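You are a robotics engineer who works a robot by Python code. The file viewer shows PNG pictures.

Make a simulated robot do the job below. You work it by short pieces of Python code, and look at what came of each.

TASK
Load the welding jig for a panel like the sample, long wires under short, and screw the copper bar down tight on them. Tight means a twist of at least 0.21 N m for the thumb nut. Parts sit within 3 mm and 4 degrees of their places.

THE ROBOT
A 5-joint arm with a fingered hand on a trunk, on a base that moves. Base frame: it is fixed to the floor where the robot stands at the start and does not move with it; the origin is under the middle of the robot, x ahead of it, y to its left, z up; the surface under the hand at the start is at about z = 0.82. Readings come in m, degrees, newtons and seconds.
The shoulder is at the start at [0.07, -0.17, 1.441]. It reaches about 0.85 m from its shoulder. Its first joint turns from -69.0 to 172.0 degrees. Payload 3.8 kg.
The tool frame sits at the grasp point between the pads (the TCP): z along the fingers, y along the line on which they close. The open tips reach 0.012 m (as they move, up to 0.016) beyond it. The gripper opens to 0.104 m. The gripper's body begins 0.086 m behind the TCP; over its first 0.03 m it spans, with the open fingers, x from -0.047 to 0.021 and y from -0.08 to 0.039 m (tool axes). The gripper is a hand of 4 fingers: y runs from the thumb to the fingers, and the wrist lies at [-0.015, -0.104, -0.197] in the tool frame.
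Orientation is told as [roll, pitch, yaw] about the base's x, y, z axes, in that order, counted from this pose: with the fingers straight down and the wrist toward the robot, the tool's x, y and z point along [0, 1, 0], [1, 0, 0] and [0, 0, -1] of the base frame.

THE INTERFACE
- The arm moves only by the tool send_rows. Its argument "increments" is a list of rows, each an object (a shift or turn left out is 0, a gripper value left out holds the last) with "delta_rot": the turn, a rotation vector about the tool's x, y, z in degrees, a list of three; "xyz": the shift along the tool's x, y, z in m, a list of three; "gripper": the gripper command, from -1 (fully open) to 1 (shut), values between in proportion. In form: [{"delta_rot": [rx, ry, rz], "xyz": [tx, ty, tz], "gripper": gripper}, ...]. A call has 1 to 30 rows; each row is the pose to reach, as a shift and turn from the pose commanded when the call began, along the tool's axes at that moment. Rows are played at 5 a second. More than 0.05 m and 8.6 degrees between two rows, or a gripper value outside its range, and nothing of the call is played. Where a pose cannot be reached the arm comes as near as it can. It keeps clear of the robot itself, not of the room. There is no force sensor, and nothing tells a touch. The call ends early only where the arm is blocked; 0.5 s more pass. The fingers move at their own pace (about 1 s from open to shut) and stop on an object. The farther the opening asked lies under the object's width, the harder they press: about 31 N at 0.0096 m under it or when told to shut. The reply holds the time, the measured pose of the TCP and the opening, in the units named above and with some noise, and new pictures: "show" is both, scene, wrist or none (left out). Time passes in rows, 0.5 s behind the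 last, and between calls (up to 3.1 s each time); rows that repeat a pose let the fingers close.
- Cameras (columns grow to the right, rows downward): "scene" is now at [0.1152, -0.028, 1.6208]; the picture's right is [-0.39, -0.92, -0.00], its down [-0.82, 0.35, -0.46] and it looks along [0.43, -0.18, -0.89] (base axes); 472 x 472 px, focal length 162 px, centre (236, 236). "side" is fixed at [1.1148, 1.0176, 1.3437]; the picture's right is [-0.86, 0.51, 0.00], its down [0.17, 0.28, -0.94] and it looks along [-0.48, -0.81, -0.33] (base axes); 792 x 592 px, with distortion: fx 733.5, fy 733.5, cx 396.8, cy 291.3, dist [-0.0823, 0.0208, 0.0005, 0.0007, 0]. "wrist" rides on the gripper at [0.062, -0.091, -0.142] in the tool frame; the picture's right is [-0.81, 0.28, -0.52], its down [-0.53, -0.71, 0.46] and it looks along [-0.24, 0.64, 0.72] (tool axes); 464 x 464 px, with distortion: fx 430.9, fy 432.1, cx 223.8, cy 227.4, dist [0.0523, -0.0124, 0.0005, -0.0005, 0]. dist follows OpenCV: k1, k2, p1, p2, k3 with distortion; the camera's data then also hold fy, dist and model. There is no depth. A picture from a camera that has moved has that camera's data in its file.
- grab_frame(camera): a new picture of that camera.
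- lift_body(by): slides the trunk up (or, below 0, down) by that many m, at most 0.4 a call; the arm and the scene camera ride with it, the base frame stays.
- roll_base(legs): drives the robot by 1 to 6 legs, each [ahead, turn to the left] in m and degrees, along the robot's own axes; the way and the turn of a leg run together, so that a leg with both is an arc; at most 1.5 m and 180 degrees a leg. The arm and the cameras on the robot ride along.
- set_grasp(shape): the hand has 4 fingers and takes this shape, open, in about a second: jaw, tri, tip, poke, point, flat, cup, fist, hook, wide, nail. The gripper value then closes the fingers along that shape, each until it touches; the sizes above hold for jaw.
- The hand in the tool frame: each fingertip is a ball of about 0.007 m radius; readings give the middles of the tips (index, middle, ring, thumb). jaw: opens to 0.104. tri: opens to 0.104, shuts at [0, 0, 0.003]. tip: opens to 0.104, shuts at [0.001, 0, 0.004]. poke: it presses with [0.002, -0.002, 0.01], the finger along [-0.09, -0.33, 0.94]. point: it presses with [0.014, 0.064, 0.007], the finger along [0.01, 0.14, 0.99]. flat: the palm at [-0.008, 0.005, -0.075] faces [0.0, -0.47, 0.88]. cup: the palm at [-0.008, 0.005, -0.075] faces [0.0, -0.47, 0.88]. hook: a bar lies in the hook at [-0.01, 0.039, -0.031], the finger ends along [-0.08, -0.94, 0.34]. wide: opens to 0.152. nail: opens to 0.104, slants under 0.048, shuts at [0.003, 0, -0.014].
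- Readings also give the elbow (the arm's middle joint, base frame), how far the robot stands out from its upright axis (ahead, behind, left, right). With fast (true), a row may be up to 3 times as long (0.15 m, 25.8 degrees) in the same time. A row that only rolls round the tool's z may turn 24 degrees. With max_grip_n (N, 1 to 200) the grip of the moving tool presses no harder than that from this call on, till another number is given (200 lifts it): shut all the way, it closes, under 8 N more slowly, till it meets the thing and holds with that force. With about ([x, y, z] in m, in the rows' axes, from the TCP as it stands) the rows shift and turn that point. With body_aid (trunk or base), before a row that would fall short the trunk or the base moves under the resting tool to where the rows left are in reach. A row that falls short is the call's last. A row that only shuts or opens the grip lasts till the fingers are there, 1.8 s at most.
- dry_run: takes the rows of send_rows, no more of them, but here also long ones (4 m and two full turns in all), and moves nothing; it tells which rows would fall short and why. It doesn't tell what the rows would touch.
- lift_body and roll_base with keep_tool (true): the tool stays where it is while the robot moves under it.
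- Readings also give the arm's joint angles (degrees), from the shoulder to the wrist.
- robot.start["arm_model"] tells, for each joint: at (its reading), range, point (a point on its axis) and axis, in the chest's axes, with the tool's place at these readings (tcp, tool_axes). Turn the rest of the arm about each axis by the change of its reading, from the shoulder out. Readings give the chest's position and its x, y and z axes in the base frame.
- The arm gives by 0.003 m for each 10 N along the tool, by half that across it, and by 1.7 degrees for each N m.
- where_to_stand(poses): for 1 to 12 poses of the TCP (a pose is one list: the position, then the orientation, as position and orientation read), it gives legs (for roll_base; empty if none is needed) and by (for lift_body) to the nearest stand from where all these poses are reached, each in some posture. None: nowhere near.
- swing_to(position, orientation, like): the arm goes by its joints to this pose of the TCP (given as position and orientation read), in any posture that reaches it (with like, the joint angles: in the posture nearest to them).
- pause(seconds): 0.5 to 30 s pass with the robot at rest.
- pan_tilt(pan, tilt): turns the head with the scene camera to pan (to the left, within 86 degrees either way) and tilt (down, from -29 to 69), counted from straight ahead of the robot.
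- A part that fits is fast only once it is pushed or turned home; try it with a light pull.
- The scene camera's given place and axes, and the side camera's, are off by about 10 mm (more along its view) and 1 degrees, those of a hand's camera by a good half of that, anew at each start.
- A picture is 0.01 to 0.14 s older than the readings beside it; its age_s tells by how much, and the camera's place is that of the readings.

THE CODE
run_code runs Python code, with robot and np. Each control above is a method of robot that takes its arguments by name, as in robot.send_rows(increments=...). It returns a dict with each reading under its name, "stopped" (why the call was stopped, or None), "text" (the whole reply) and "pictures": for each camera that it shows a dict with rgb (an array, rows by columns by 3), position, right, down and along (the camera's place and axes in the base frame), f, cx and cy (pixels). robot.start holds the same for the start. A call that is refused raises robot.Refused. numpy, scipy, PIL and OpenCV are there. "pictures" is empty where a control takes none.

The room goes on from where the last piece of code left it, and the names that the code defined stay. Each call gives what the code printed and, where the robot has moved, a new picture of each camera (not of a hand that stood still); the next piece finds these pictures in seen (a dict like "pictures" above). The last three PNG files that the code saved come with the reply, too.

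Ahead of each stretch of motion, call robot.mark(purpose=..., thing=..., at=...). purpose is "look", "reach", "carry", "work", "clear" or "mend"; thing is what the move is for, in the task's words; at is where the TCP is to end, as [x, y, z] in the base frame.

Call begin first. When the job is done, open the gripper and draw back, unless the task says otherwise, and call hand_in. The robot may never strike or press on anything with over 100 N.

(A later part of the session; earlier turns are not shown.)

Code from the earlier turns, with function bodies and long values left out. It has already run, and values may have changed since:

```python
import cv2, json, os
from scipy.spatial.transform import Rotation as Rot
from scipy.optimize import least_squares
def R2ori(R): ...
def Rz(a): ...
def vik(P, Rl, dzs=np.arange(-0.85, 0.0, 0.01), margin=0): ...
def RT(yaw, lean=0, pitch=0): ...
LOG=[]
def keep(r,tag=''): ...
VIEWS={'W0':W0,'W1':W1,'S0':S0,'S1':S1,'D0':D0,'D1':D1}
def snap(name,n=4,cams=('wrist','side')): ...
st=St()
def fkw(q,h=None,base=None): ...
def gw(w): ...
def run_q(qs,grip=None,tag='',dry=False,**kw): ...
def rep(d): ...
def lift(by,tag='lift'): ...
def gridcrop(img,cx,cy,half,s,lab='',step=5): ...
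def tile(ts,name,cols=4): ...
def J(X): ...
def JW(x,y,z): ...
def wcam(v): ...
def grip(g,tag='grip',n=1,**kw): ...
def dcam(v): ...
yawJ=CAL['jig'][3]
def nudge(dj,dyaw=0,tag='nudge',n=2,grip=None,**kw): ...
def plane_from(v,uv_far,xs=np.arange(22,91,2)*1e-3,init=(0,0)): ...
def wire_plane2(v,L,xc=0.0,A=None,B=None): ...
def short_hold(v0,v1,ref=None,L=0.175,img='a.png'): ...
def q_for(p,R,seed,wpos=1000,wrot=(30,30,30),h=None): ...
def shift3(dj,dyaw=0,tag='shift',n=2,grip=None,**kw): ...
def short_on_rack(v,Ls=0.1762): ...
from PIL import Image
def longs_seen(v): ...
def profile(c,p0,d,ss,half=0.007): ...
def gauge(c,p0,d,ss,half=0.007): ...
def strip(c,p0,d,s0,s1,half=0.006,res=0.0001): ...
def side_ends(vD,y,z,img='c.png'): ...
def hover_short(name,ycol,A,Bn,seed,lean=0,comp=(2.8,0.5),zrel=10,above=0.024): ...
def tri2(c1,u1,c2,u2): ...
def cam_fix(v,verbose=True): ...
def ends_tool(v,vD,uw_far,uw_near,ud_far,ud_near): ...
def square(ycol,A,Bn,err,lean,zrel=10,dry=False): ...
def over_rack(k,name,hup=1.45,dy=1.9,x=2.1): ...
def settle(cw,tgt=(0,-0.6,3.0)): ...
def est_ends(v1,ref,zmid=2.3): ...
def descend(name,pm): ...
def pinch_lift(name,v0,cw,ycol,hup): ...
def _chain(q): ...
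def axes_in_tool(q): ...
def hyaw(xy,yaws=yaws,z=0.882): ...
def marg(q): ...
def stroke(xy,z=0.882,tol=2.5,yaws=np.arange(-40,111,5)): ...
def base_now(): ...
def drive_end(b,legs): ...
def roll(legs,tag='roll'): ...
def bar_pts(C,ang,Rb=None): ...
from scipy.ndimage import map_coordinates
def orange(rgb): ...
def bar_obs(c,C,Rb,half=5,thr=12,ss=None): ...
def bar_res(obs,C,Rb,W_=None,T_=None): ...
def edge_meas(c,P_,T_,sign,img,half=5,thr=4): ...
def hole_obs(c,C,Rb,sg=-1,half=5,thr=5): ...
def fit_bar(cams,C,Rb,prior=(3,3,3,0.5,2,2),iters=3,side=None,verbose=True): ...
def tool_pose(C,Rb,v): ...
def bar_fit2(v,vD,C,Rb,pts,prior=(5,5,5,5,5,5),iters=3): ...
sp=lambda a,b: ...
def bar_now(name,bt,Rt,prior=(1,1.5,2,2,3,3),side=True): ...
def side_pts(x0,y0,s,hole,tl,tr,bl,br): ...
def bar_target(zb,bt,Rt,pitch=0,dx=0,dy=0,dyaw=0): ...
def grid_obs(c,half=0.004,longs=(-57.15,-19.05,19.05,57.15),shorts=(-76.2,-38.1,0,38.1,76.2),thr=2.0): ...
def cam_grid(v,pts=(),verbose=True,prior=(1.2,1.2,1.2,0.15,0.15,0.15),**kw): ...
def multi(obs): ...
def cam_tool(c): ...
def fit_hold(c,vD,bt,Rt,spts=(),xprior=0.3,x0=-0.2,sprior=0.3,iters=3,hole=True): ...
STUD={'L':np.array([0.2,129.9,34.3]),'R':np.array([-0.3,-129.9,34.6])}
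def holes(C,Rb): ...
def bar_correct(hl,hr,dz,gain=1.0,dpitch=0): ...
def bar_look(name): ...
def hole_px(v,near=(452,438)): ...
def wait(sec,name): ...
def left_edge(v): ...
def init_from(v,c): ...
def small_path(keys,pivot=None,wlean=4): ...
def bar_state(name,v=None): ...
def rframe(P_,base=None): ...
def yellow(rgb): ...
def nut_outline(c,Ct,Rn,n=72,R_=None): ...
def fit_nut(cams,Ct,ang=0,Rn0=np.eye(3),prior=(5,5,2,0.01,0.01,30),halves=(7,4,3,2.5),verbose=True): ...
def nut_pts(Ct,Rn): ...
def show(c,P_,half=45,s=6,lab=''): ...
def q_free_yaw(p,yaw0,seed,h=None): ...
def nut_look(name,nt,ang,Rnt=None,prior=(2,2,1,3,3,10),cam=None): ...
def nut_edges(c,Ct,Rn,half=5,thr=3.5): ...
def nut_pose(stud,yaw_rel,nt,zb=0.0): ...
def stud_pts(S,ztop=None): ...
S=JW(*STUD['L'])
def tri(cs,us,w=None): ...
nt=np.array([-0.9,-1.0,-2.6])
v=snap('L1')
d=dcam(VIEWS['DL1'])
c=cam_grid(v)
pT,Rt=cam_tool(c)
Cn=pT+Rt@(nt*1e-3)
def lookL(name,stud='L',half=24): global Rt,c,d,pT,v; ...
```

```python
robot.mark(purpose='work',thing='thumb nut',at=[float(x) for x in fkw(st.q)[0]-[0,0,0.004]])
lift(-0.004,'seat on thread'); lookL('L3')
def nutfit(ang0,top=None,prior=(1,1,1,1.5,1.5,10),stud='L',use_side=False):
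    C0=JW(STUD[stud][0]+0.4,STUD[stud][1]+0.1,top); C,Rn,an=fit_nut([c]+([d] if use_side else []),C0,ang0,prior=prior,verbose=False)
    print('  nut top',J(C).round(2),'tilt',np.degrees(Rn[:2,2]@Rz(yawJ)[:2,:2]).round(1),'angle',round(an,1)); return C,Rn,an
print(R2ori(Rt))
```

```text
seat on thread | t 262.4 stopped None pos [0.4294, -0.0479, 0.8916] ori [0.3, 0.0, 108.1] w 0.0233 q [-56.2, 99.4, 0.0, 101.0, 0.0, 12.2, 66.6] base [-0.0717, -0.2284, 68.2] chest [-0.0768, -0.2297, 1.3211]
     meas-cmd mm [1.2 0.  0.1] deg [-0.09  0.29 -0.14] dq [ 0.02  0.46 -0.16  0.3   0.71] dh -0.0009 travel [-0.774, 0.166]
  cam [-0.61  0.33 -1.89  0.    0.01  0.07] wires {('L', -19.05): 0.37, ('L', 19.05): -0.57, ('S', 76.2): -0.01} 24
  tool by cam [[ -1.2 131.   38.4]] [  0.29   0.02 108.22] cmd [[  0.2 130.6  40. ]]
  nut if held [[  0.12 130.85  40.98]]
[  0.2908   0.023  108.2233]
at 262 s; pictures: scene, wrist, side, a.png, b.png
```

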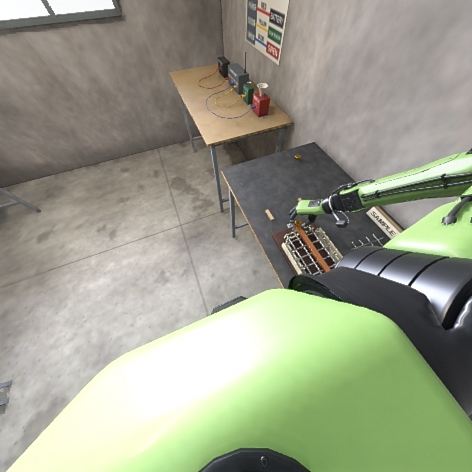

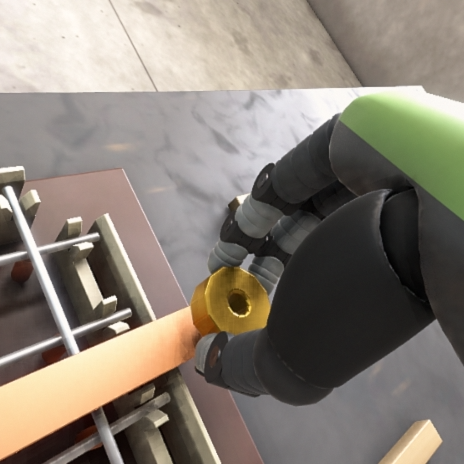

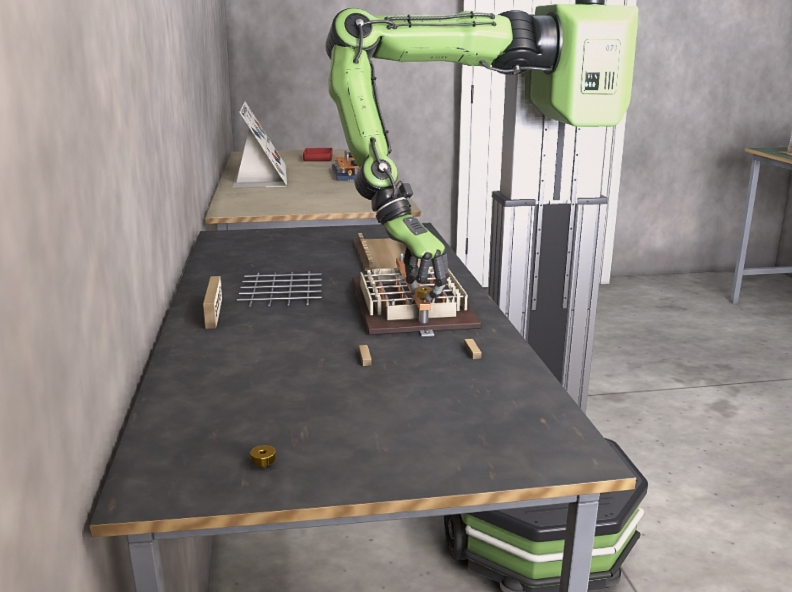

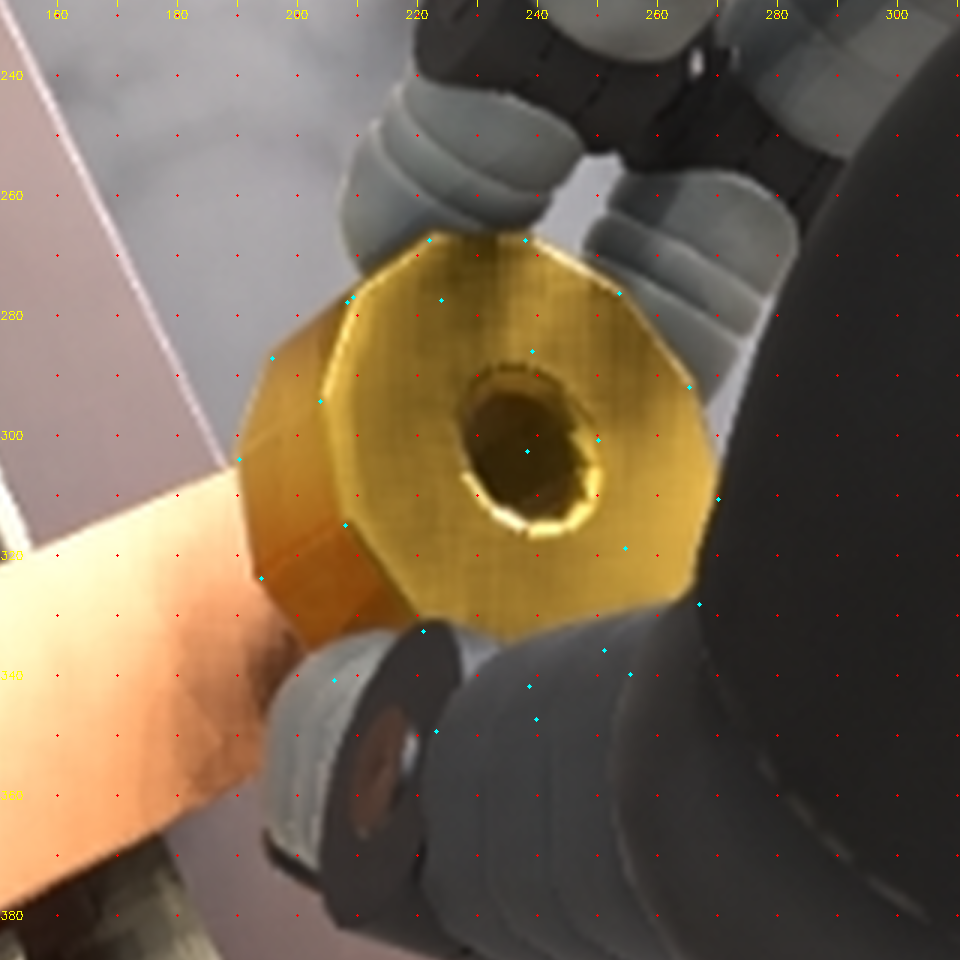

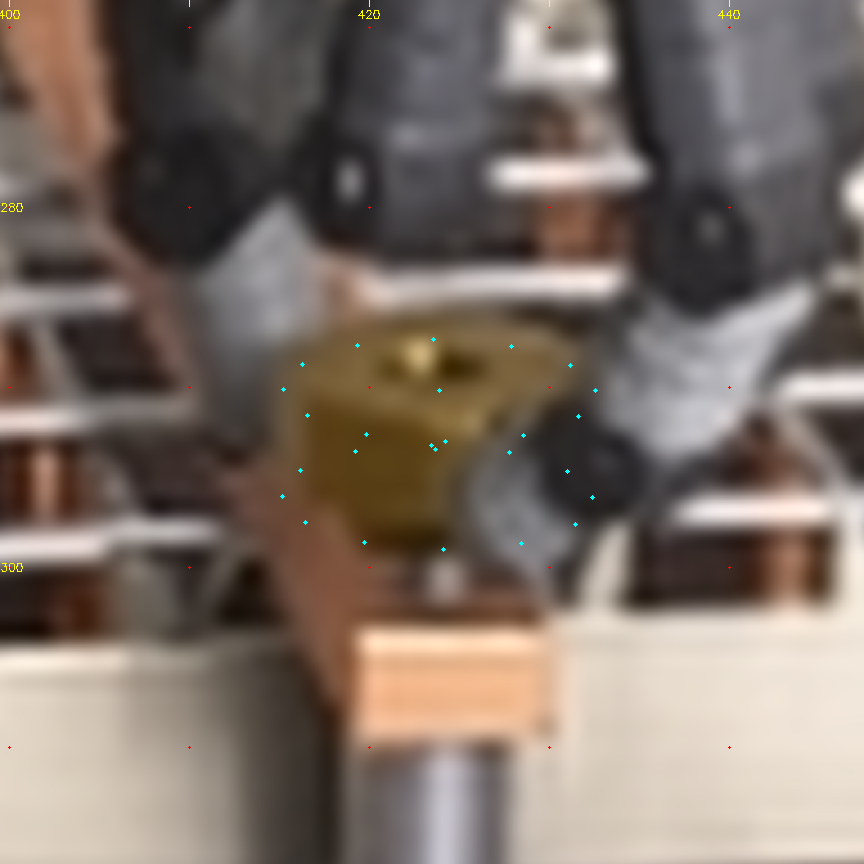

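```python
def sidez(d,z0,stud='L'):
    return None
lift(-0.003,'seat on thread')
def lookL(name,stud='L',half=24):
    global v,d,c,pT,Rt
    v=snap(name); d=dcam(VIEWS['D'+name]); c=wcam(v)
    pT,Rt=cam_tool(c); print('  tool',J(pT).round(1),R2ori(Rt).round(2),'cmd',J(fkw(st.q)[0]).round(1)); Cn=pT+Rt@(nt*1e-3); print('  nut if held',J(Cn).round(2))
    Image.fromarray(show(c,nut_pts(Cn,Rt@np.diag([1,-1,-1.])@Rz(18)),80,6)).save('a.png')
lookL('L4')
tile([gridcrop(VIEWS['D'+n]['rgb'],424,293,18,12,n) for n in('L1','L2','L3','L4')],'b.png',2)
```

```text
seat on thread | t 263.2 stopped None pos [0.429, -0.0474, 0.8905] ori [0.3, 0.0, 108.2] w 0.024 q [-56.1, 99.5, 0.0, 100.9, 0.0, 12.4, 66.7] base [-0.0717, -0.2284, 68.2] chest [-0.0764, -0.2303, 1.3185]
     meas-cmd mm [0.8 0.5 2. ] deg [-0.09  0.28 -0.04] dq [ 0.12  0.56 -0.26  0.5   0.81] dh -0.0005 travel [-0.771, 0.169]
  tool [[  0.  131.6  39.4]] [  0.3   -0.03 108.2 ] cmd [[  0.2 130.6  37. ]]
  nut if held [[  1.38 131.39  41.97]]
at 263 s; pictures: scene, wrist, side, a.png, b.png
```

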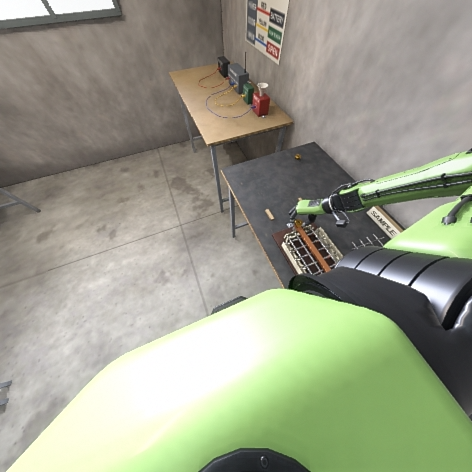

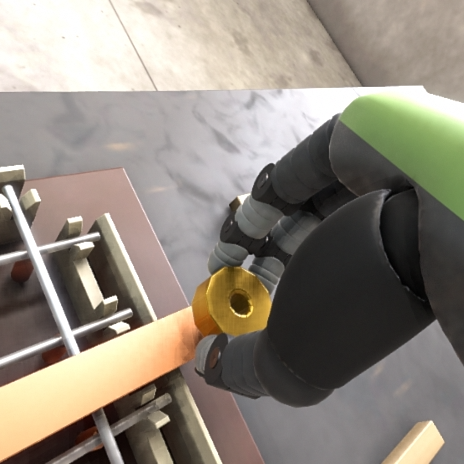

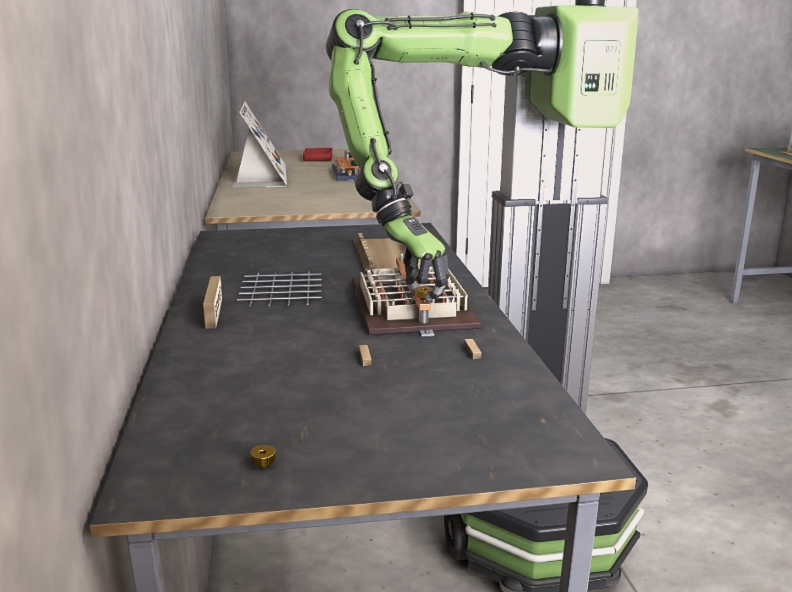

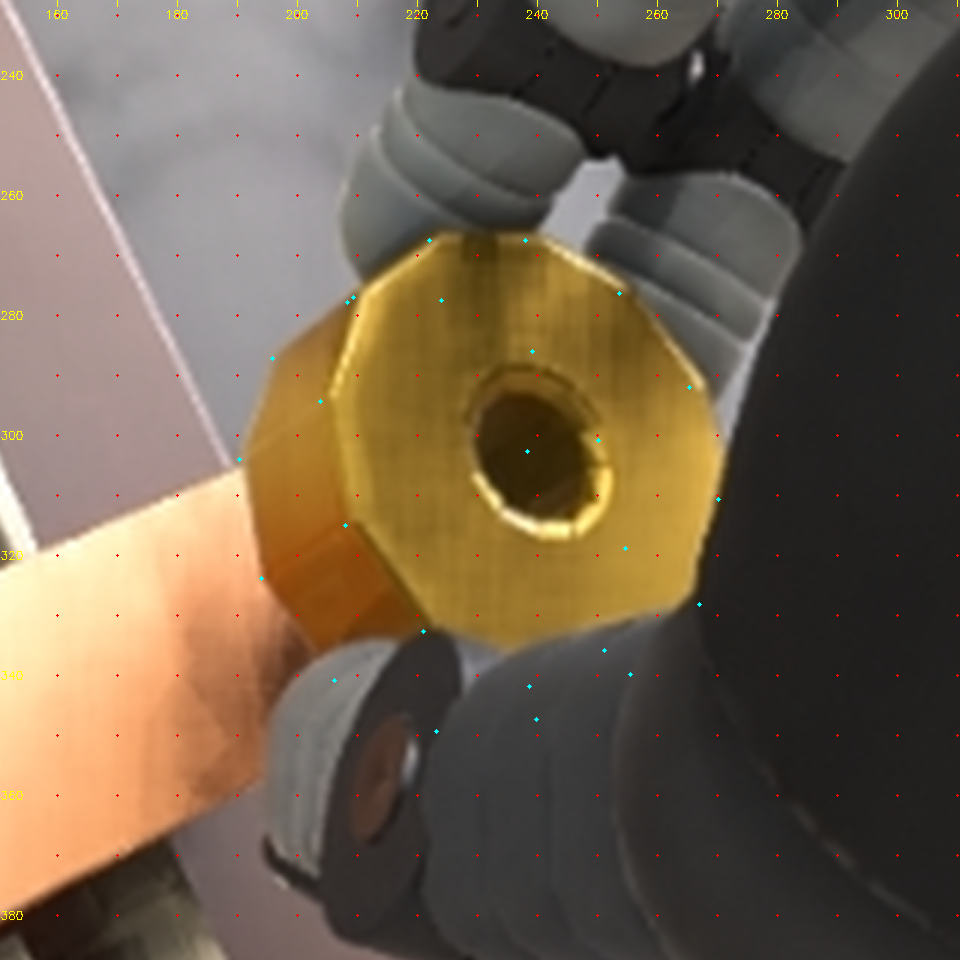

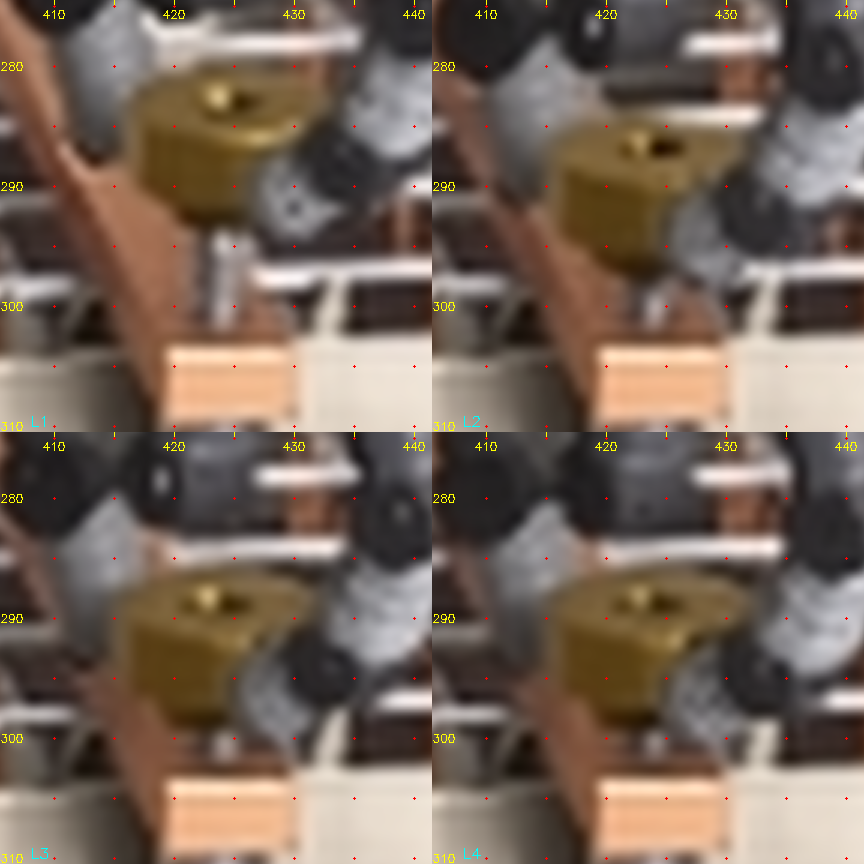

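```python
def q_turn(Pn,yaw_rel,seed,ntl,h=None,wx=1.0,wy=1.0,base=None):
    """tool point ntl (m) at Pn, yaw given, least tilt"""
    base=st.base if base is None else base
    R=RT(base[2]+yaw_rel)
    def f(q):
        pp,RR=fkw(q,h,base); e=Rot.from_matrix(R.T@RR).as_rotvec(); return np.r_[(pp+RR@ntl-Pn)*3000,e[0]*30*wx,e[1]*30*wy,e[2]*1000]
    s=least_squares(f,seed,method='lm'); pp,RR=fkw(s.x,h,base); return s.x,np.degrees(Rot.from_matrix(R.T@RR).as_rotvec()),np.linalg.norm(pp+RR@ntl-Pn)*1e3
ntl=np.array([-0.9,-1.0,3.2])*1e-3   # middle of the rim, in the tool
p,R=fkw(st.q); Pn=p+R@ntl
for h in (st.h-0.02,st.h-0.01,st.h,st.h+0.005):
    print('h',round(h,4))
    for ys in (np.arange(40,-70,-10),np.arange(50,130,10)):
        q_=st.q
        for y in ys:
            q_,e,pe=q_turn(Pn,y,q_,ntl,h); print('  ',y,q_.round(0),e.round(1),round(pe,2))
```

```text
h 1.299
   40 [-55. 100.  94.  27.  73.] [-3.3  9.7 -0. ] 0.16
   30 [-55.  98.  94.  26.  83.] [-2.1 15.1 -0. ] 0.24
   20 [-55.  98.  94.  24.  93.] [ 0.8 20.6 -0. ] 0.32
   10 [-55.  98.  94.  23. 105.] [ 5.1 25.6 -0. ] 0.41
   0 [-56.  98.  93.  22. 116.] [10.4 29.8 -0. ] 0.49
   -10 [-57.  99.  93.  21. 127.] [16.5 33.  -0. ] 0.55
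   -20 [-58. 100.  92.  21. 138.] [23.2 35.  -0. ] 0.61
   -30 [-60. 101.  92.  22. 149.] [30.3 35.6 -0. ] 0.64
   -40 [-61. 103.  91.  23. 160.] [37.7 34.7 -0. ] 0.66
   -50 [-63. 105.  90.  25. 170.] [45.  31.9 -0. ] 0.66
   -60 [-65. 107.  88.  28. 181.] [52.  27.1 -0. ] 0.64
   50 [-57. 103.  94.  29.  64.] [-3.  5. -0.] 0.09
   60 [-58. 106.  94.  31.  56.] [-1.5  1.7 -0. ] 0.03
   70 [-61. 111.  93.  34.  50.] [ 0.2 -0.2  0. ] 0.0
   80 [-63. 115.  91.  38.  43.] [ 1.6 -0.8  0. ] 0.02
   90 [-66. 120.  88.  43.  37.] [ 2.1 -0.6 -0. ] 0.02
   100 [-69. 124.  85.  48.  30.] [ 1.6 -0.2 -0. ] 0.02
   110 [-72. 128.  81.  55.  24.] [-0.1 -0.   0. ] 0.0
   120 [-76. 132.  77.  61.  16.] [-2.8 -0.5  0. ] 0.02
h 1.309
   40 [-56.  99.  97.  21.  70.] [-1.9  5.6 -0. ] 0.11
   30 [-55.  98.  97.  19.  80.] [-1.4 10.7 -0. ] 0.21
   20 [-55.  97.  97.  18.  90.] [ 0.8 16.1 -0. ] 0.31
   10 [-55.  97.  97.  16. 101.] [ 4.3 21.2 -0. ] 0.41
   0 [-56.  98.  96.  15. 113.] [ 8.7 25.6 -0. ] 0.51
   -10 [-57.  98.  96.  15. 124.] [14.  29.3 -0. ] 0.59
   -20 [-58.  99.  95.  15. 135.] [19.9 32.  -0. ] 0.66
   -30 [-59. 100.  95.  15. 146.] [26.3 33.6 -0. ] 0.7
   -40 [-61. 101.  94.  16. 157.] [33.2 33.8 -0. ] 0.73
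   -50 [-62. 102.  93.  18. 167.] [40.2 32.3 -0. ] 0.73
   -60 [-64. 104.  92.  20. 178.] [47.2 28.9 -0. ] 0.71
   50 [-57. 103.  97.  23.  62.] [-0.9  1.4 -0. ] 0.03
   60 [-59. 107.  96.  25.  55.] [ 1.2 -1.2  0. ] 0.03
   70 [-62. 111.  95.  29.  49.] [ 3.2 -2.1  0. ] 0.06
   80 [-64. 116.  93.  33.  43.] [ 4.5 -1.9  0. ] 0.06
   90 [-67. 120.  90.  38.  37.] [ 4.8 -1.2 -0. ] 0.06
   100 [-70. 125.  86.  44.  30.] [ 4.  -0.4 -0. ] 0.04
   110 [-73. 129.  82.  51.  24.] [ 2.1  0.1 -0. ] 0.02
   120 [-76. 132.  78.  58.  16.] [-0.8 -0.1  0. ] 0.01
h 1.319
   40 [-56.  99. 101.  12.  66.] [ 0. -0.  0.] 0.0
   30 [-55.  97. 101.  10.  75.] [-0.3  4.8 -0. ] 0.14
   20 [-55.  97. 101.   9.  86.] [ 1.1 10.  -0. ] 0.29
   10 [-56.  97. 101.   7.  97.] [ 3.6 15.1 -0. ] 0.44
   0 [-56.  97. 100.   6. 108.] [ 6.9 19.9 -0. ] 0.58
   -10 [-57.  97. 100.   6. 120.] [11.  24.2 -0. ] 0.7
   -20 [-58.  97.  99.   6. 131.] [15.9 27.8 -0. ] 0.79
   -30 [-59.  98.  99.   6. 142.] [21.4 30.5 -0. ] 0.86
   -40 [-60.  98.  98.   7. 152.] [27.5 32.1 -0. ] 0.9
   -50 [-61.  99.  97.   8. 163.] [33.9 32.4 -0. ] 0.91
   -60 [-62. 100.  96.  10. 174.] [40.7 30.9 -0. ] 0.89
   50 [-58. 103. 101.  14.  59.] [ 2.3 -3.2  0. ] 0.11
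   60 [-61. 108.  99.  17.  54.] [ 5.2 -4.1  0. ] 0.14
   70 [-63. 113.  97.  22.  49.] [ 7.2 -3.6  0. ] 0.14
   80 [-66. 118.  95.  28.  43.] [ 8.  -2.6 -0. ] 0.12
   90 [-68. 122.  91.  34.  37.] [ 7.9 -1.4 -0. ] 0.1
   100 [-71. 126.  88.  40.  31.] [ 6.7 -0.3 -0. ] 0.07
   110 [-74. 129.  84.  47.  24.] [ 4.5  0.4 -0. ] 0.04
   120 [-77. 133.  79.  55.  17.] [ 1.3  0.3 -0. ] 0.01
h 1.324
   40 [-56.  97. 104.   6.  62.] [ 0.6 -4.4  0. ] 0.2
   30 [-55.  96. 104.   4.  72.] [ 0.   0.3 -0. ] 0.01
   20 [-55.  96. 104.   1.  83.] [ 1.4  5.1 -0. ] 0.26
   10 [-56.  97. 104.  -0.  94.] [ 3.3 10.  -0. ] 0.54
   0 [-56.  97. 104.  -1. 105.] [ 5.7 15.  -0. ] 0.77
   -10 [-57.  97. 103.  -1. 117.] [ 9. 20. -0.] 0.93
   -20 [-57.  96. 102.  -1. 128.] [13.  24.4 -0. ] 1.04
   -30 [-58.  96. 102.  -0. 139.] [17.9 28.1 -0. ] 1.11
   -40 [-59.  96. 101.   0. 149.] [23.5 30.6 -0. ] 1.15
   -50 [-60.  97. 100.   1. 160.] [29.5 32.  -0. ] 1.17
   -60 [-61.  97. 100.   2. 170.] [35.9 32.  -0. ] 1.15
   50 [-60. 105. 103.   8.  59.] [ 5.9 -5.4  0. ] 0.29
   60 [-62. 111. 101.  13.  55.] [ 8.5 -4.7  0. ] 0.24
   70 [-64. 115.  98.  19.  50.] [ 9.7 -3.8  0. ] 0.19
   80 [-67. 119.  95.  25.  44.] [10.1 -2.6 -0. ] 0.15
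   90 [-69. 123.  92.  31.  38.] [ 9.6 -1.3 -0. ] 0.12
   100 [-72. 127.  88.  38.  31.] [ 8.1 -0.1 -0. ] 0.09
   110 [-75. 130.  84.  45.  24.] [ 5.7  0.6 -0. ] 0.05
   120 [-78. 133.  79.  53.  17.] [ 2.4  0.6 -0. ] 0.02
at 263 s; pictures: none, as the robot has not moved
```

```python
import time
yw=np.arange(-90,200,10)
def stroke_map(xy,T=5,margin=2):
    tl=[(0,0)]+[(T*np.cos(a),T*np.sin(a)) for a in np.arange(8)*np.pi/4]
    Rl=np.array([RT(y)@Rot.from_rotvec(np.radians([a,b,0])).as_matrix() for y in yw for a,b in tl])
    dz,Q=vik(np.tile(xy,(len(Rl),1)),Rl,dzs=np.arange(-0.66,-0.1,0.014),margin=margin); H=(0.890-dz).reshape(len(yw),-1)
    return H
def best_stroke(H):
    import warnings
    with warnings.catch_warnings():
        warnings.simplefilter('ignore'); lo,hi=np.nanmin(H,1),np.nanmax(H,1)
    best=(0,0,0,0)
    for h in np.arange(1.05,1.486,0.002):
        ok=(lo<=h)&(hi>=h)&(hi-lo<0.12); n=0
        for i,o in enumerate(ok):
            n=n+1 if o else 0
            if n>best[0]: best=(n,round(h,3),yw[i-n+1],yw[i])
    return best
t0=time.time()
for y in (-0.55,-0.48,-0.40,-0.33,-0.25):
    print('y',y,end=': ')
    for x in (0.2,0.28,0.354,0.42,0.48,0.55,0.62):
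        b=best_stroke(stroke_map((x,y))); print('x%.2f %3d h%.3f [%d,%d]'%(x,(b[0]-1)*10,b[1],b[2],b[3]),end=' | ')
    print()
print(time.time()-t0)
```

```text
y -0.55: x0.20  60 h1.446 [-60,0] | x0.28  50 h1.388 [-40,10] | x0.35  40 h1.342 [-40,0] | x0.42  20 h1.196 [40,60] | x0.48  20 h1.070 [40,60] | x0.55  10 h1.074 [10,20] | x0.62  10 h1.056 [-10,0] | 
y -0.48: x0.20  40 h1.476 [-40,0] | x0.28  50 h1.390 [-30,20] | x0.35  30 h1.344 [-20,10] | x0.42  40 h1.222 [50,90] | x0.48  40 h1.080 [60,100] | x0.55  10 h1.050 [30,40] | x0.62  10 h1.052 [0,10] | 
y -0.4: x0.20  30 h1.322 [-90,-60] | x0.28  50 h1.376 [-20,30] | x0.35  40 h1.328 [-10,30] | x0.42  50 h1.242 [50,100] | x0.48  70 h1.120 [60,130] | x0.55  10 h1.050 [40,50] | x0.62  10 h1.050 [10,20] | 
y -0.33: x0.20  20 h1.402 [10,30] | x0.28  50 h1.346 [0,50] | x0.35  50 h1.300 [10,60] | x0.42  70 h1.216 [60,130] | x0.48  40 h1.082 [70,110] | x0.55  10 h1.050 [30,40] | x0.62   0 h1.178 [-40,-40] | 
y -0.25: x0.20  20 h1.344 [10,30] | x0.28  70 h1.296 [20,90] | x0.35  60 h1.236 [70,130] | x0.42  50 h1.188 [0,50] | x0.48  10 h1.050 [50,60] | x0.55 -10 h0.000 [0,0] | x0.62 -10 h0.000 [0,0] | 
2.4917662143707275
at 263 s; pictures: none, as the robot has not moved
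```

```python
def turn_qs(Pn,y0,y1,n,ntl,seed=None,dz=0.0,h=None):
    q_=st.q if seed is None else seed; out=[];E=[]
    for t in np.linspace(0,1,n+1)[1:]:
        q_,e,pe=q_turn(Pn+np.array([0,0,dz*t]),y0+(y1-y0)*t,q_,ntl,h); out.append(q_);E.append(e)
    print('  tilts',np.round(E,1)[:,:2].tolist()); return out
qs=turn_qs(Pn,40,15,5,ntl)
t=run_q(qs,dry=True); print(t); assert 'every row is in reach' in t
r=run_q(qs,tag='start thread'); print([l for l in r['text'].split('\n') if 'reach' in l])
lookL('L5')
lift(0.005,'light pull'); lookL('L6')
tile([gridcrop(VIEWS['D'+n]['rgb'],424,293,18,12,n) for n in('L3','L4','L5','L6')],'b.png',2)
tile([gridcrop(VIEWS['W'+n]['rgb'],230,305,60,4,n,step=10) for n in('L3','L4','L5','L6')],'a.png',2)
```

```text
tilts [[-0.4, 2.3], [-0.3, 4.8], [0.2, 7.4], [1.1, 10.0], [2.2, 12.6]]
every row is in reach
start thread | t 264.7 stopped None pos [0.4305, -0.0473, 0.8893] ori [12.6, 2.0, 83.5] w 0.0248 q [-55.3, 96.9, 0.0, 100.6, 0.0, 8.3, 91.9] base [-0.0717, -0.2284, 68.2] chest [-0.0761, -0.2302, 1.3185]
     meas-cmd mm [ 1.1 -0.1  1. ] deg [ 0.18 -0.01  0.01] dq [ 0.22  0.26 -0.22  0.42  0.28] dh -0.0005 travel [-0.771, 0.169]
[]
  tool [[  1.2 132.2  37.9]] [12.66  2.03 83.57] cmd [[  1.  131.7  36.8]]
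  nut if held [[  2.88 131.71  40.28]]
light pull | t 265.3 stopped None pos [0.4301, -0.0484, 0.8921] ori [12.7, 2.2, 83.5] w 0.0226 q [-55.5, 96.5, 0.0, 100.8, 0.0, 8.0, 91.5] base [-0.0716, -0.2284, 68.3] chest [-0.0748, -0.2285, 1.3227]
     meas-cmd mm [ 0.7 -1.2 -1.2] deg [-0.01  0.11  0.01] dq [ 0.02 -0.14 -0.02  0.12 -0.12] dh -0.0013 travel [-0.776, 0.164]
  tool [[  1.5 131.2  40.1]] [12.73  2.18 83.52] cmd [[  1.  131.7  41.8]]
  nut if held [[  3.13 130.7   42.45]]
at 265 s; pictures: scene, wrist, side, b.png, a.png
```

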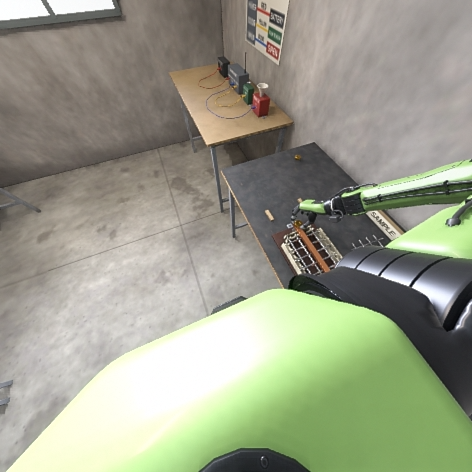

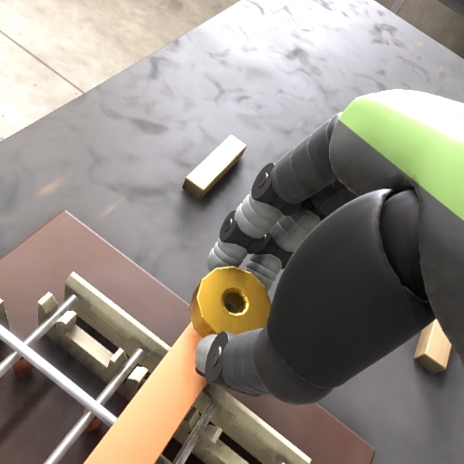

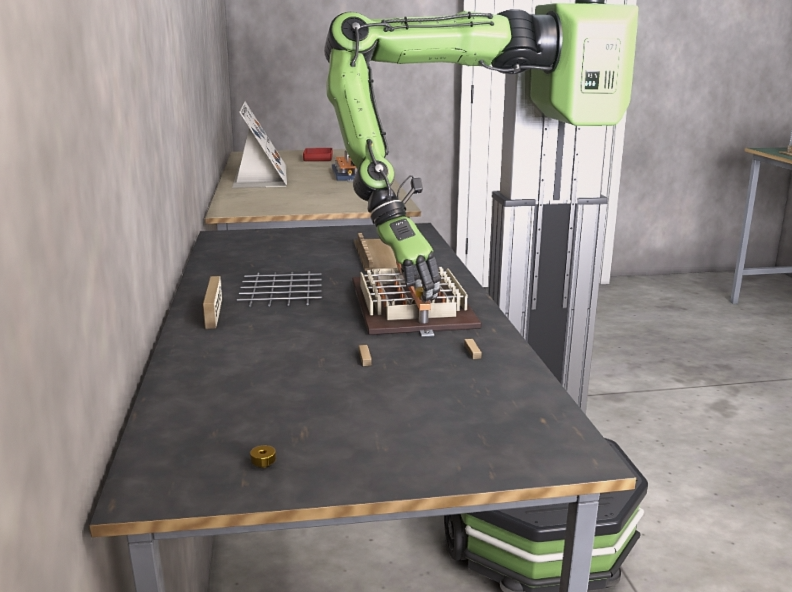

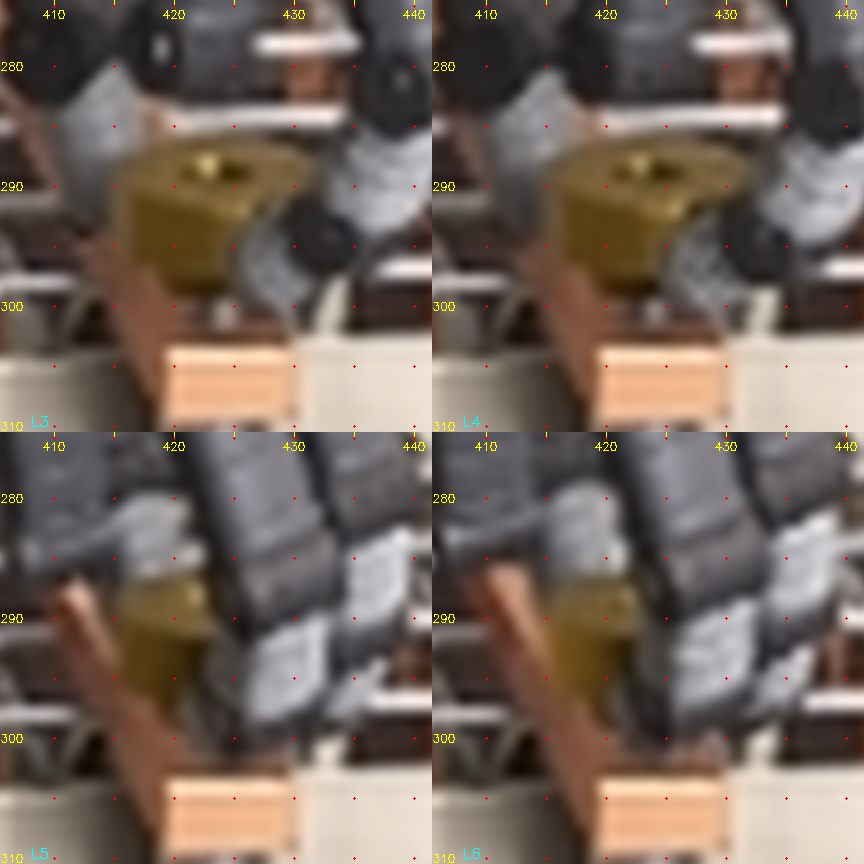

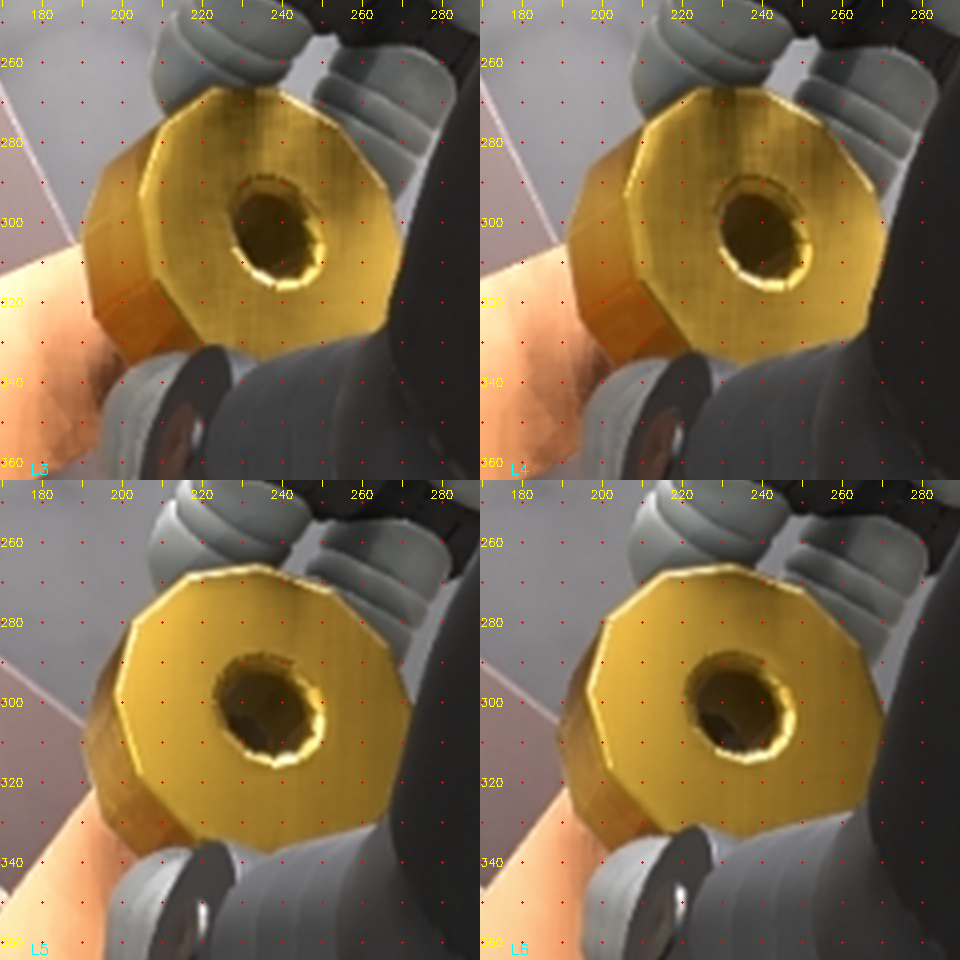

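```python
for n in ('L4','L5','L6'):
    v=VIEWS['W'+n]; c=cam_grid(v,prior=(0.8,0.8,0.5,0.1,0.1,0.1)); best=None
    for a0 in (0,10,20):
        C,Rn,an=fit_nut([c],JW(0.5,130,42.5),a0,prior=(0.5,0.5,1.5,1.5,1.5,10),verbose=False); print(n,J(C).round(2),np.degrees(Rn[:2,2]@Rz(yawJ)[:2,:2]).round(1),round(an%30,1))
FD=np.array([-0.09,-0.33,0.94]); FD/=np.linalg.norm(FD); FT=np.array([0.002,-0.002,0.01])-0.007*FD
def q_poke(P,seed,h=None,wq=0.0,qref=None,base=None,fd=None):
    fd=FD if fd is None else fd
    def f(q):
        pp,RR=fkw(q,h,base); return np.r_[(pp+RR@FT-P)*3000,(RR@fd)[:2]*57.3,(q-(seed if qref is None else qref))*wq]
    s=least_squares(f,seed,method='lm'); pp,RR=fkw(s.x,h,base); return s.x,np.degrees(np.arccos(-(RR@fd)[2])),np.linalg.norm(pp+RR@FT-P)*1e3
Pc=JW(0.5,130,34)
for h in np.arange(1.20,1.40,0.02):
    for seed in (st.q,np.array([-60,112,95,30,50.])):
        q0_,tl,pe=q_poke(Pc,seed,h,wq=0.003); out=[]
        for a in np.arange(8)*np.pi/4:
            q_,t_,pe=q_poke(Pc+0.021*np.array([np.cos(a),np.sin(a),0]),q0_,h,wq=0.15); out.append(np.r_[q_,t_,R2ori(fkw(q_,h)[1])[2]-st.base[2]])
        out=np.array(out); print(round(h,3),q0_.round(0),'tilt0',round(tl,1),'max tilt',out[:,5].max().round(1),'yaw',out[:,6].min().round(),out[:,6].max().round(),'q span',np.ptp(out[:,:5],axis=0).round(0))
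```

```text
cam [-0.94 -0.63 -0.28 -0.03  0.02  0.02] wires {('L', -19.05): 0.28, ('L', 19.05): -1.19, ('S', 76.2): 0.05} 23
L4 [[  0.3  130.06  43.67]] [-0.2  2.2] 7.4
L4 [[  0.25 130.21  43.47]] [-0.2  2.2] 7.2
L4 [[  0.28 130.18  43.45]] [-0.4  1.5] 14.1
  cam [-1.22 -0.06  0.01 -0.    0.04  0.01] wires {('L', -19.05): -0.07, ('S', 76.2): 0.01} 16
L5 [[  0.59 130.59  41.79]] [0.3 0.9] 11.6
L5 [[  0.63 130.47  41.97]] [0.3 1.1] 13.7
L5 [[  0.54 130.53  41.92]] [-0.3  1.3] 13.2
  cam [-0.66  0.1   0.02  0.01  0.03  0.02] wires {('L', -19.05): -0.05, ('S', 76.2): -0.01} 17
L6 [[  0.64 130.02  43.05]] [-0.6  1.6] 11.6
L6 [[  0.68 130.    43.07]] [-0.6  1.6] 12.3
L6 [[  0.72 130.    43.04]] [-0.3  1.5] 12.5
code191:10: RuntimeWarning: invalid value encountered in arccos
  s=least_squares(f,seed,method='lm'); pp,RR=fkw(s.x,h,base); return s.x,np.degrees(np.arccos(-(RR@fd)[2])),np.linalg.norm(pp+RR@FT-P)*1e3
1.2 [-52. 107.  80.  70.  51.] tilt0 nan max tilt 1.2 yaw 68.0 88.0 q span [ 9.  9.  9. 15. 14.]
1.2 [-73. 134.  65.  93.  21.] tilt0 nan max tilt nan yaw -247.0 -231.0 q span [ 9. 12. 14.  9. 10.]
1.22 [-51. 102.  82.  63.  54.] tilt0 nan max tilt 0.6 yaw 61.0 79.0 q span [ 7.  7.  8. 14. 11.]
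1.22 [-51. 102.  82.  63.  54.] tilt0 nan max tilt 0.6 yaw 61.0 79.0 q span [ 7.  7.  8. 14. 11.]
1.24 [-50.  98.  84.  57.  56.] tilt0 nan max tilt 0.4 yaw 54.0 70.0 q span [ 7.  6.  8. 14. 10.]
1.24 [-50.  98.  84.  57.  56.] tilt0 nan max tilt 0.4 yaw 54.0 70.0 q span [ 7.  6.  8. 14. 10.]
1.26 [-49.  93.  86.  50.  58.] tilt0 nan max tilt 0.2 yaw 47.0 62.0 q span [ 6.  5.  8. 14.  9.]
1.26 [-49.  93.  86.  50.  58.] tilt0 nan max tilt 0.2 yaw 47.0 62.0 q span [ 6.  5.  8. 14.  9.]
1.28 [-48.  88.  89.  42.  59.] tilt0 nan max tilt 0.2 yaw 39.0 53.0 q span [ 6.  4.  9. 15.  8.]
1.28 [-48.  88.  89.  42.  59.] tilt0 nan max tilt 0.2 yaw 39.0 53.0 q span [ 6.  4.  9. 15.  8.]
1.3 [-47.  83.  91.  34.  60.] tilt0 nan max tilt 0.2 yaw 31.0 45.0 q span [ 6.  4.  9. 16.  7.]
1.3 [-47.  83.  91.  34.  60.] tilt0 nan max tilt 0.2 yaw 31.0 45.0 q span [ 6.  4.  9. 16.  7.]
1.32 [-46.  77.  93.  26.  60.] tilt0 nan max tilt 0.3 yaw 22.0 36.0 q span [ 6.  5.  9. 18.  6.]
1.32 [-46.  77.  93.  26.  60.] tilt0 nan max tilt 0.3 yaw 22.0 36.0 q span [ 6.  5.  9. 18.  6.]
1.34 [-44.  71.  95.  18.  60.] tilt0 nan max tilt 0.5 yaw 13.0 27.0 q span [ 6.  6.  9. 19.  5.]
1.34 [-104.  151.   39.   95.   -2.] tilt0 nan max tilt 1.3 yaw -212.0 -206.0 q span [ 7.  5. 19. 10.  4.]
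1.36 [-42.  64.  96.  10.  59.] tilt0 nan max tilt 0.6 yaw 6.0 19.0 q span [ 7.  7.  9. 18.  4.]
1.36 [-109.  153.   33.   96.   -4.] tilt0 nan max tilt 1.8 yaw -208.0 -202.0 q span [ 8.  5. 20. 10.  5.]
1.38 [-40.  57.  96.   4.  57.] tilt0 nan max tilt 0.5 yaw -0.0 11.0 q span [ 7.  8.  8. 16.  4.]
1.38 [-115.  155.   24.   99.   -6.] tilt0 nan max tilt 2.9 yaw -204.0 -198.0 q span [ 8.  4. 21.  9.  5.]
at 265 s; pictures: none, as the robot has not moved
```

```python
def shift_px(A,B,box,mask=None):
    x0,y0,x1,y1=box; a=cv2.GaussianBlur(A.astype(np.float32),(0,0),0.7); b=cv2.GaussianBlur(B.astype(np.float32),(0,0),0.7)
    yy,xx=np.mgrid[y0:y1,x0:x1].astype(float)
    def f(s): return np.concatenate([(map_coordinates(b[...,k],[yy+s[1],xx+s[0]],order=3)*s[2]-a[y0:y1,x0:x1,k]).ravel() for k in range(3)])
    a=a.copy(); bb=b[y0-8:y1+8,x0-8:x1+8]; 
    def f(s): return np.concatenate([(map_coordinates(bb[...,k],[yy-y0+8+s[1],xx-x0+8+s[0]],order=3)*s[2]-a[y0:y1,x0:x1,k]).ravel() for k in range(3)])
    return least_squares(f,[0.01,0.01,1.],loss='soft_l1',f_scale=5,diff_step=None,x_scale=[1,1,.05]).x[:2].round(2)
A,B=VIEWS['DL5']['rgb'],VIEWS['DL6']['rgb']
print('trunk',shift_px(A,B,(580,60,610,100)),'hand',shift_px(A,B,(400,222,420,245)),'fingers',shift_px(A,B,(426,278,436,296)),'nut',shift_px(A,B,(413,288,420,297)),'bar end',shift_px(A,B,(417,302,432,312)))
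A,B=VIEWS['DL3']['rgb'],VIEWS['DL4']['rgb']
print('L3-4 trunk',shift_px(A,B,(580,60,610,100)),'hand',shift_px(A,B,(410,225,430,245)),'nut',shift_px(A,B,(413,285,424,297)))
tile([gridcrop(VIEWS['D'+n]['rgb'],420,293,10,22,n) for n in('L3','L4','L5','L6')],'b.png',2)
```

```text
trunk [ 0.03 -2.24] hand [-0.02 -0.78] fingers [-0.54 -1.15] nut [ 0.12 -0.14] bar end [0.01 0.  ]
L3-4 trunk [-0.02  1.2 ] hand [0.05 0.46] nut [0.03 0.03]
at 265 s; pictures: b.png
```

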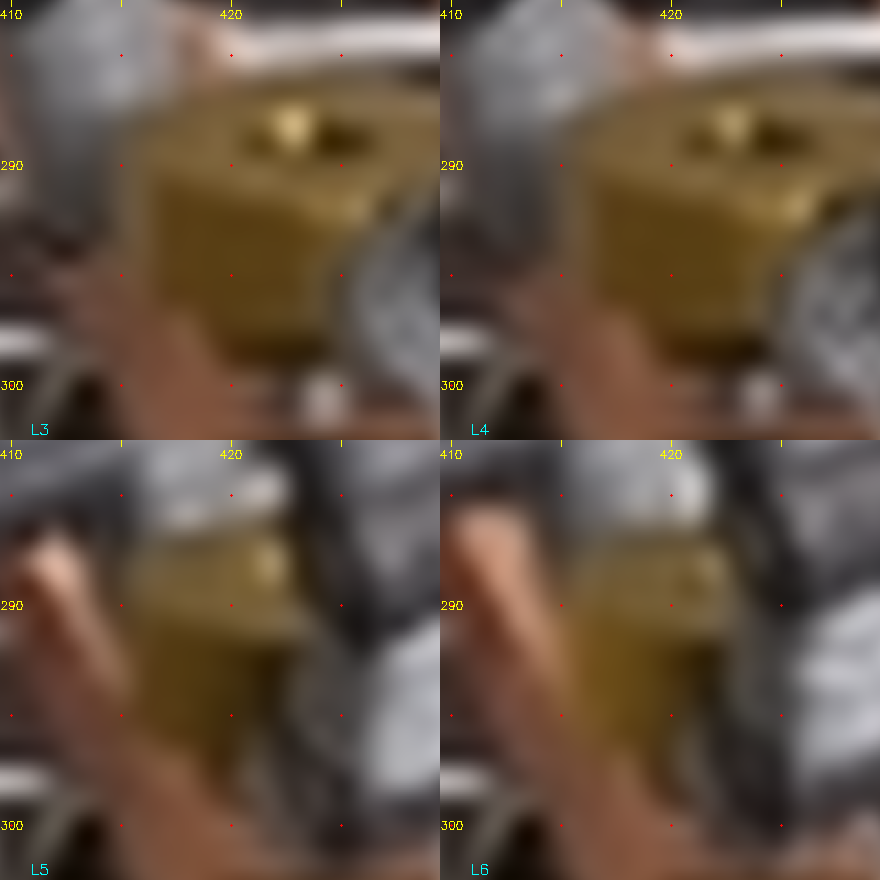

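```python
robot.mark(purpose='clear',thing='thumb nut',at=[float(x) for x in fkw(st.q)[0]+[0,0,0.03]])
grip(gw(0.046),'open',n=1)
lift(0.03,'rise')
r=robot.set_grasp(shape='poke'); rep(keep(r,'poke')); print(r['fingertips'])
v=snap('L7'); d=dcam(VIEWS['DL7']); c=cam_grid(v)
for a0 in (0,10,20):
    C,Rn,an=fit_nut([c,d],JW(0.5,130,42.5),a0,prior=(0.7,0.7,1.5,1.5,1.5,10),verbose=False); print(J(C).round(2),np.degrees(Rn[:2,2]@Rz(yawJ)[:2,:2]).round(1),round(an%30,1))
Image.fromarray(gridcrop(d['rgb'],420,265,50,9,step=10)).save('b.png')
Image.fromarray(show(c,nut_pts(C,Rn),60,7)).save('a.png')
```

```text
open | t 266.8 stopped None pos [0.4295, -0.0474, 0.8915] ori [12.7, 2.2, 83.5] w 0.046 q [-55.4, 96.7, 0.0, 100.8, 0.0, 8.0, 91.7] base [-0.0717, -0.2284, 68.2] chest [-0.0751, -0.2294, 1.3229]
     meas-cmd mm [ 0.1 -0.2 -1.8] deg [-0.01  0.11  0.01] dq [ 0.12  0.06 -0.02  0.12  0.08] dh -0.0011 travel [-0.776, 0.164]
     tips [0.0093, 0.0292, 0.0034] [-0.0004, -0.032, 0.0031]
rise | t 267.9 stopped None pos [0.4298, -0.0475, 0.9229] ori [12.7, 2.2, 83.5] w 0.0458 q [-55.5, 96.5, 0.0, 100.8, 0.0, 8.0, 91.6] base [-0.0717, -0.2284, 68.2] chest [-0.0755, -0.2299, 1.3539]
     meas-cmd mm [ 0.4 -0.3 -0.4] deg [-0.01  0.11  0.01] dq [ 0.02 -0.14 -0.02  0.12 -0.02] dh -0.0001 travel [-0.806, 0.134]
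poke | t 269.4 stopped None pos [0.4296, -0.0473, 0.9233] ori [12.7, 2.2, 83.5] w 0.0001 q [-55.4, 96.6, 0.0, 100.8, 0.0, 8.0, 91.6] base [-0.0717, -0.2284, 68.2] chest [-0.076, -0.2299, 1.3539]
     meas-cmd mm [ 0.2 -0.1 -0. ] deg [-0.01  0.11  0.01] dq [ 0.12 -0.04 -0.02  0.12 -0.02] dh -0.0001 travel [-0.806, 0.134]
[[0.0018, 0.0032, 0.0035], [-0.0094, -0.0032, -0.0404], [-0.0253, -0.0084, -0.05], [0.0114, -0.0006, -0.0378]]
  cam [-0.52 -0.23 -0.03 -0.01  0.04 -0.02] wires {('L', -19.05): -0.02, ('S', 76.2): 0.01} 16
[[  0.31 129.91  43.78]] [-1.6  2.2] 12.3
[[  0.31 129.9   43.8 ]] [-1.6  2.2] 12.3
[[  0.32 129.91  43.76]] [-1.5  2.2] 12.5
at 269 s; pictures: scene, wrist, side, b.png, a.png
```

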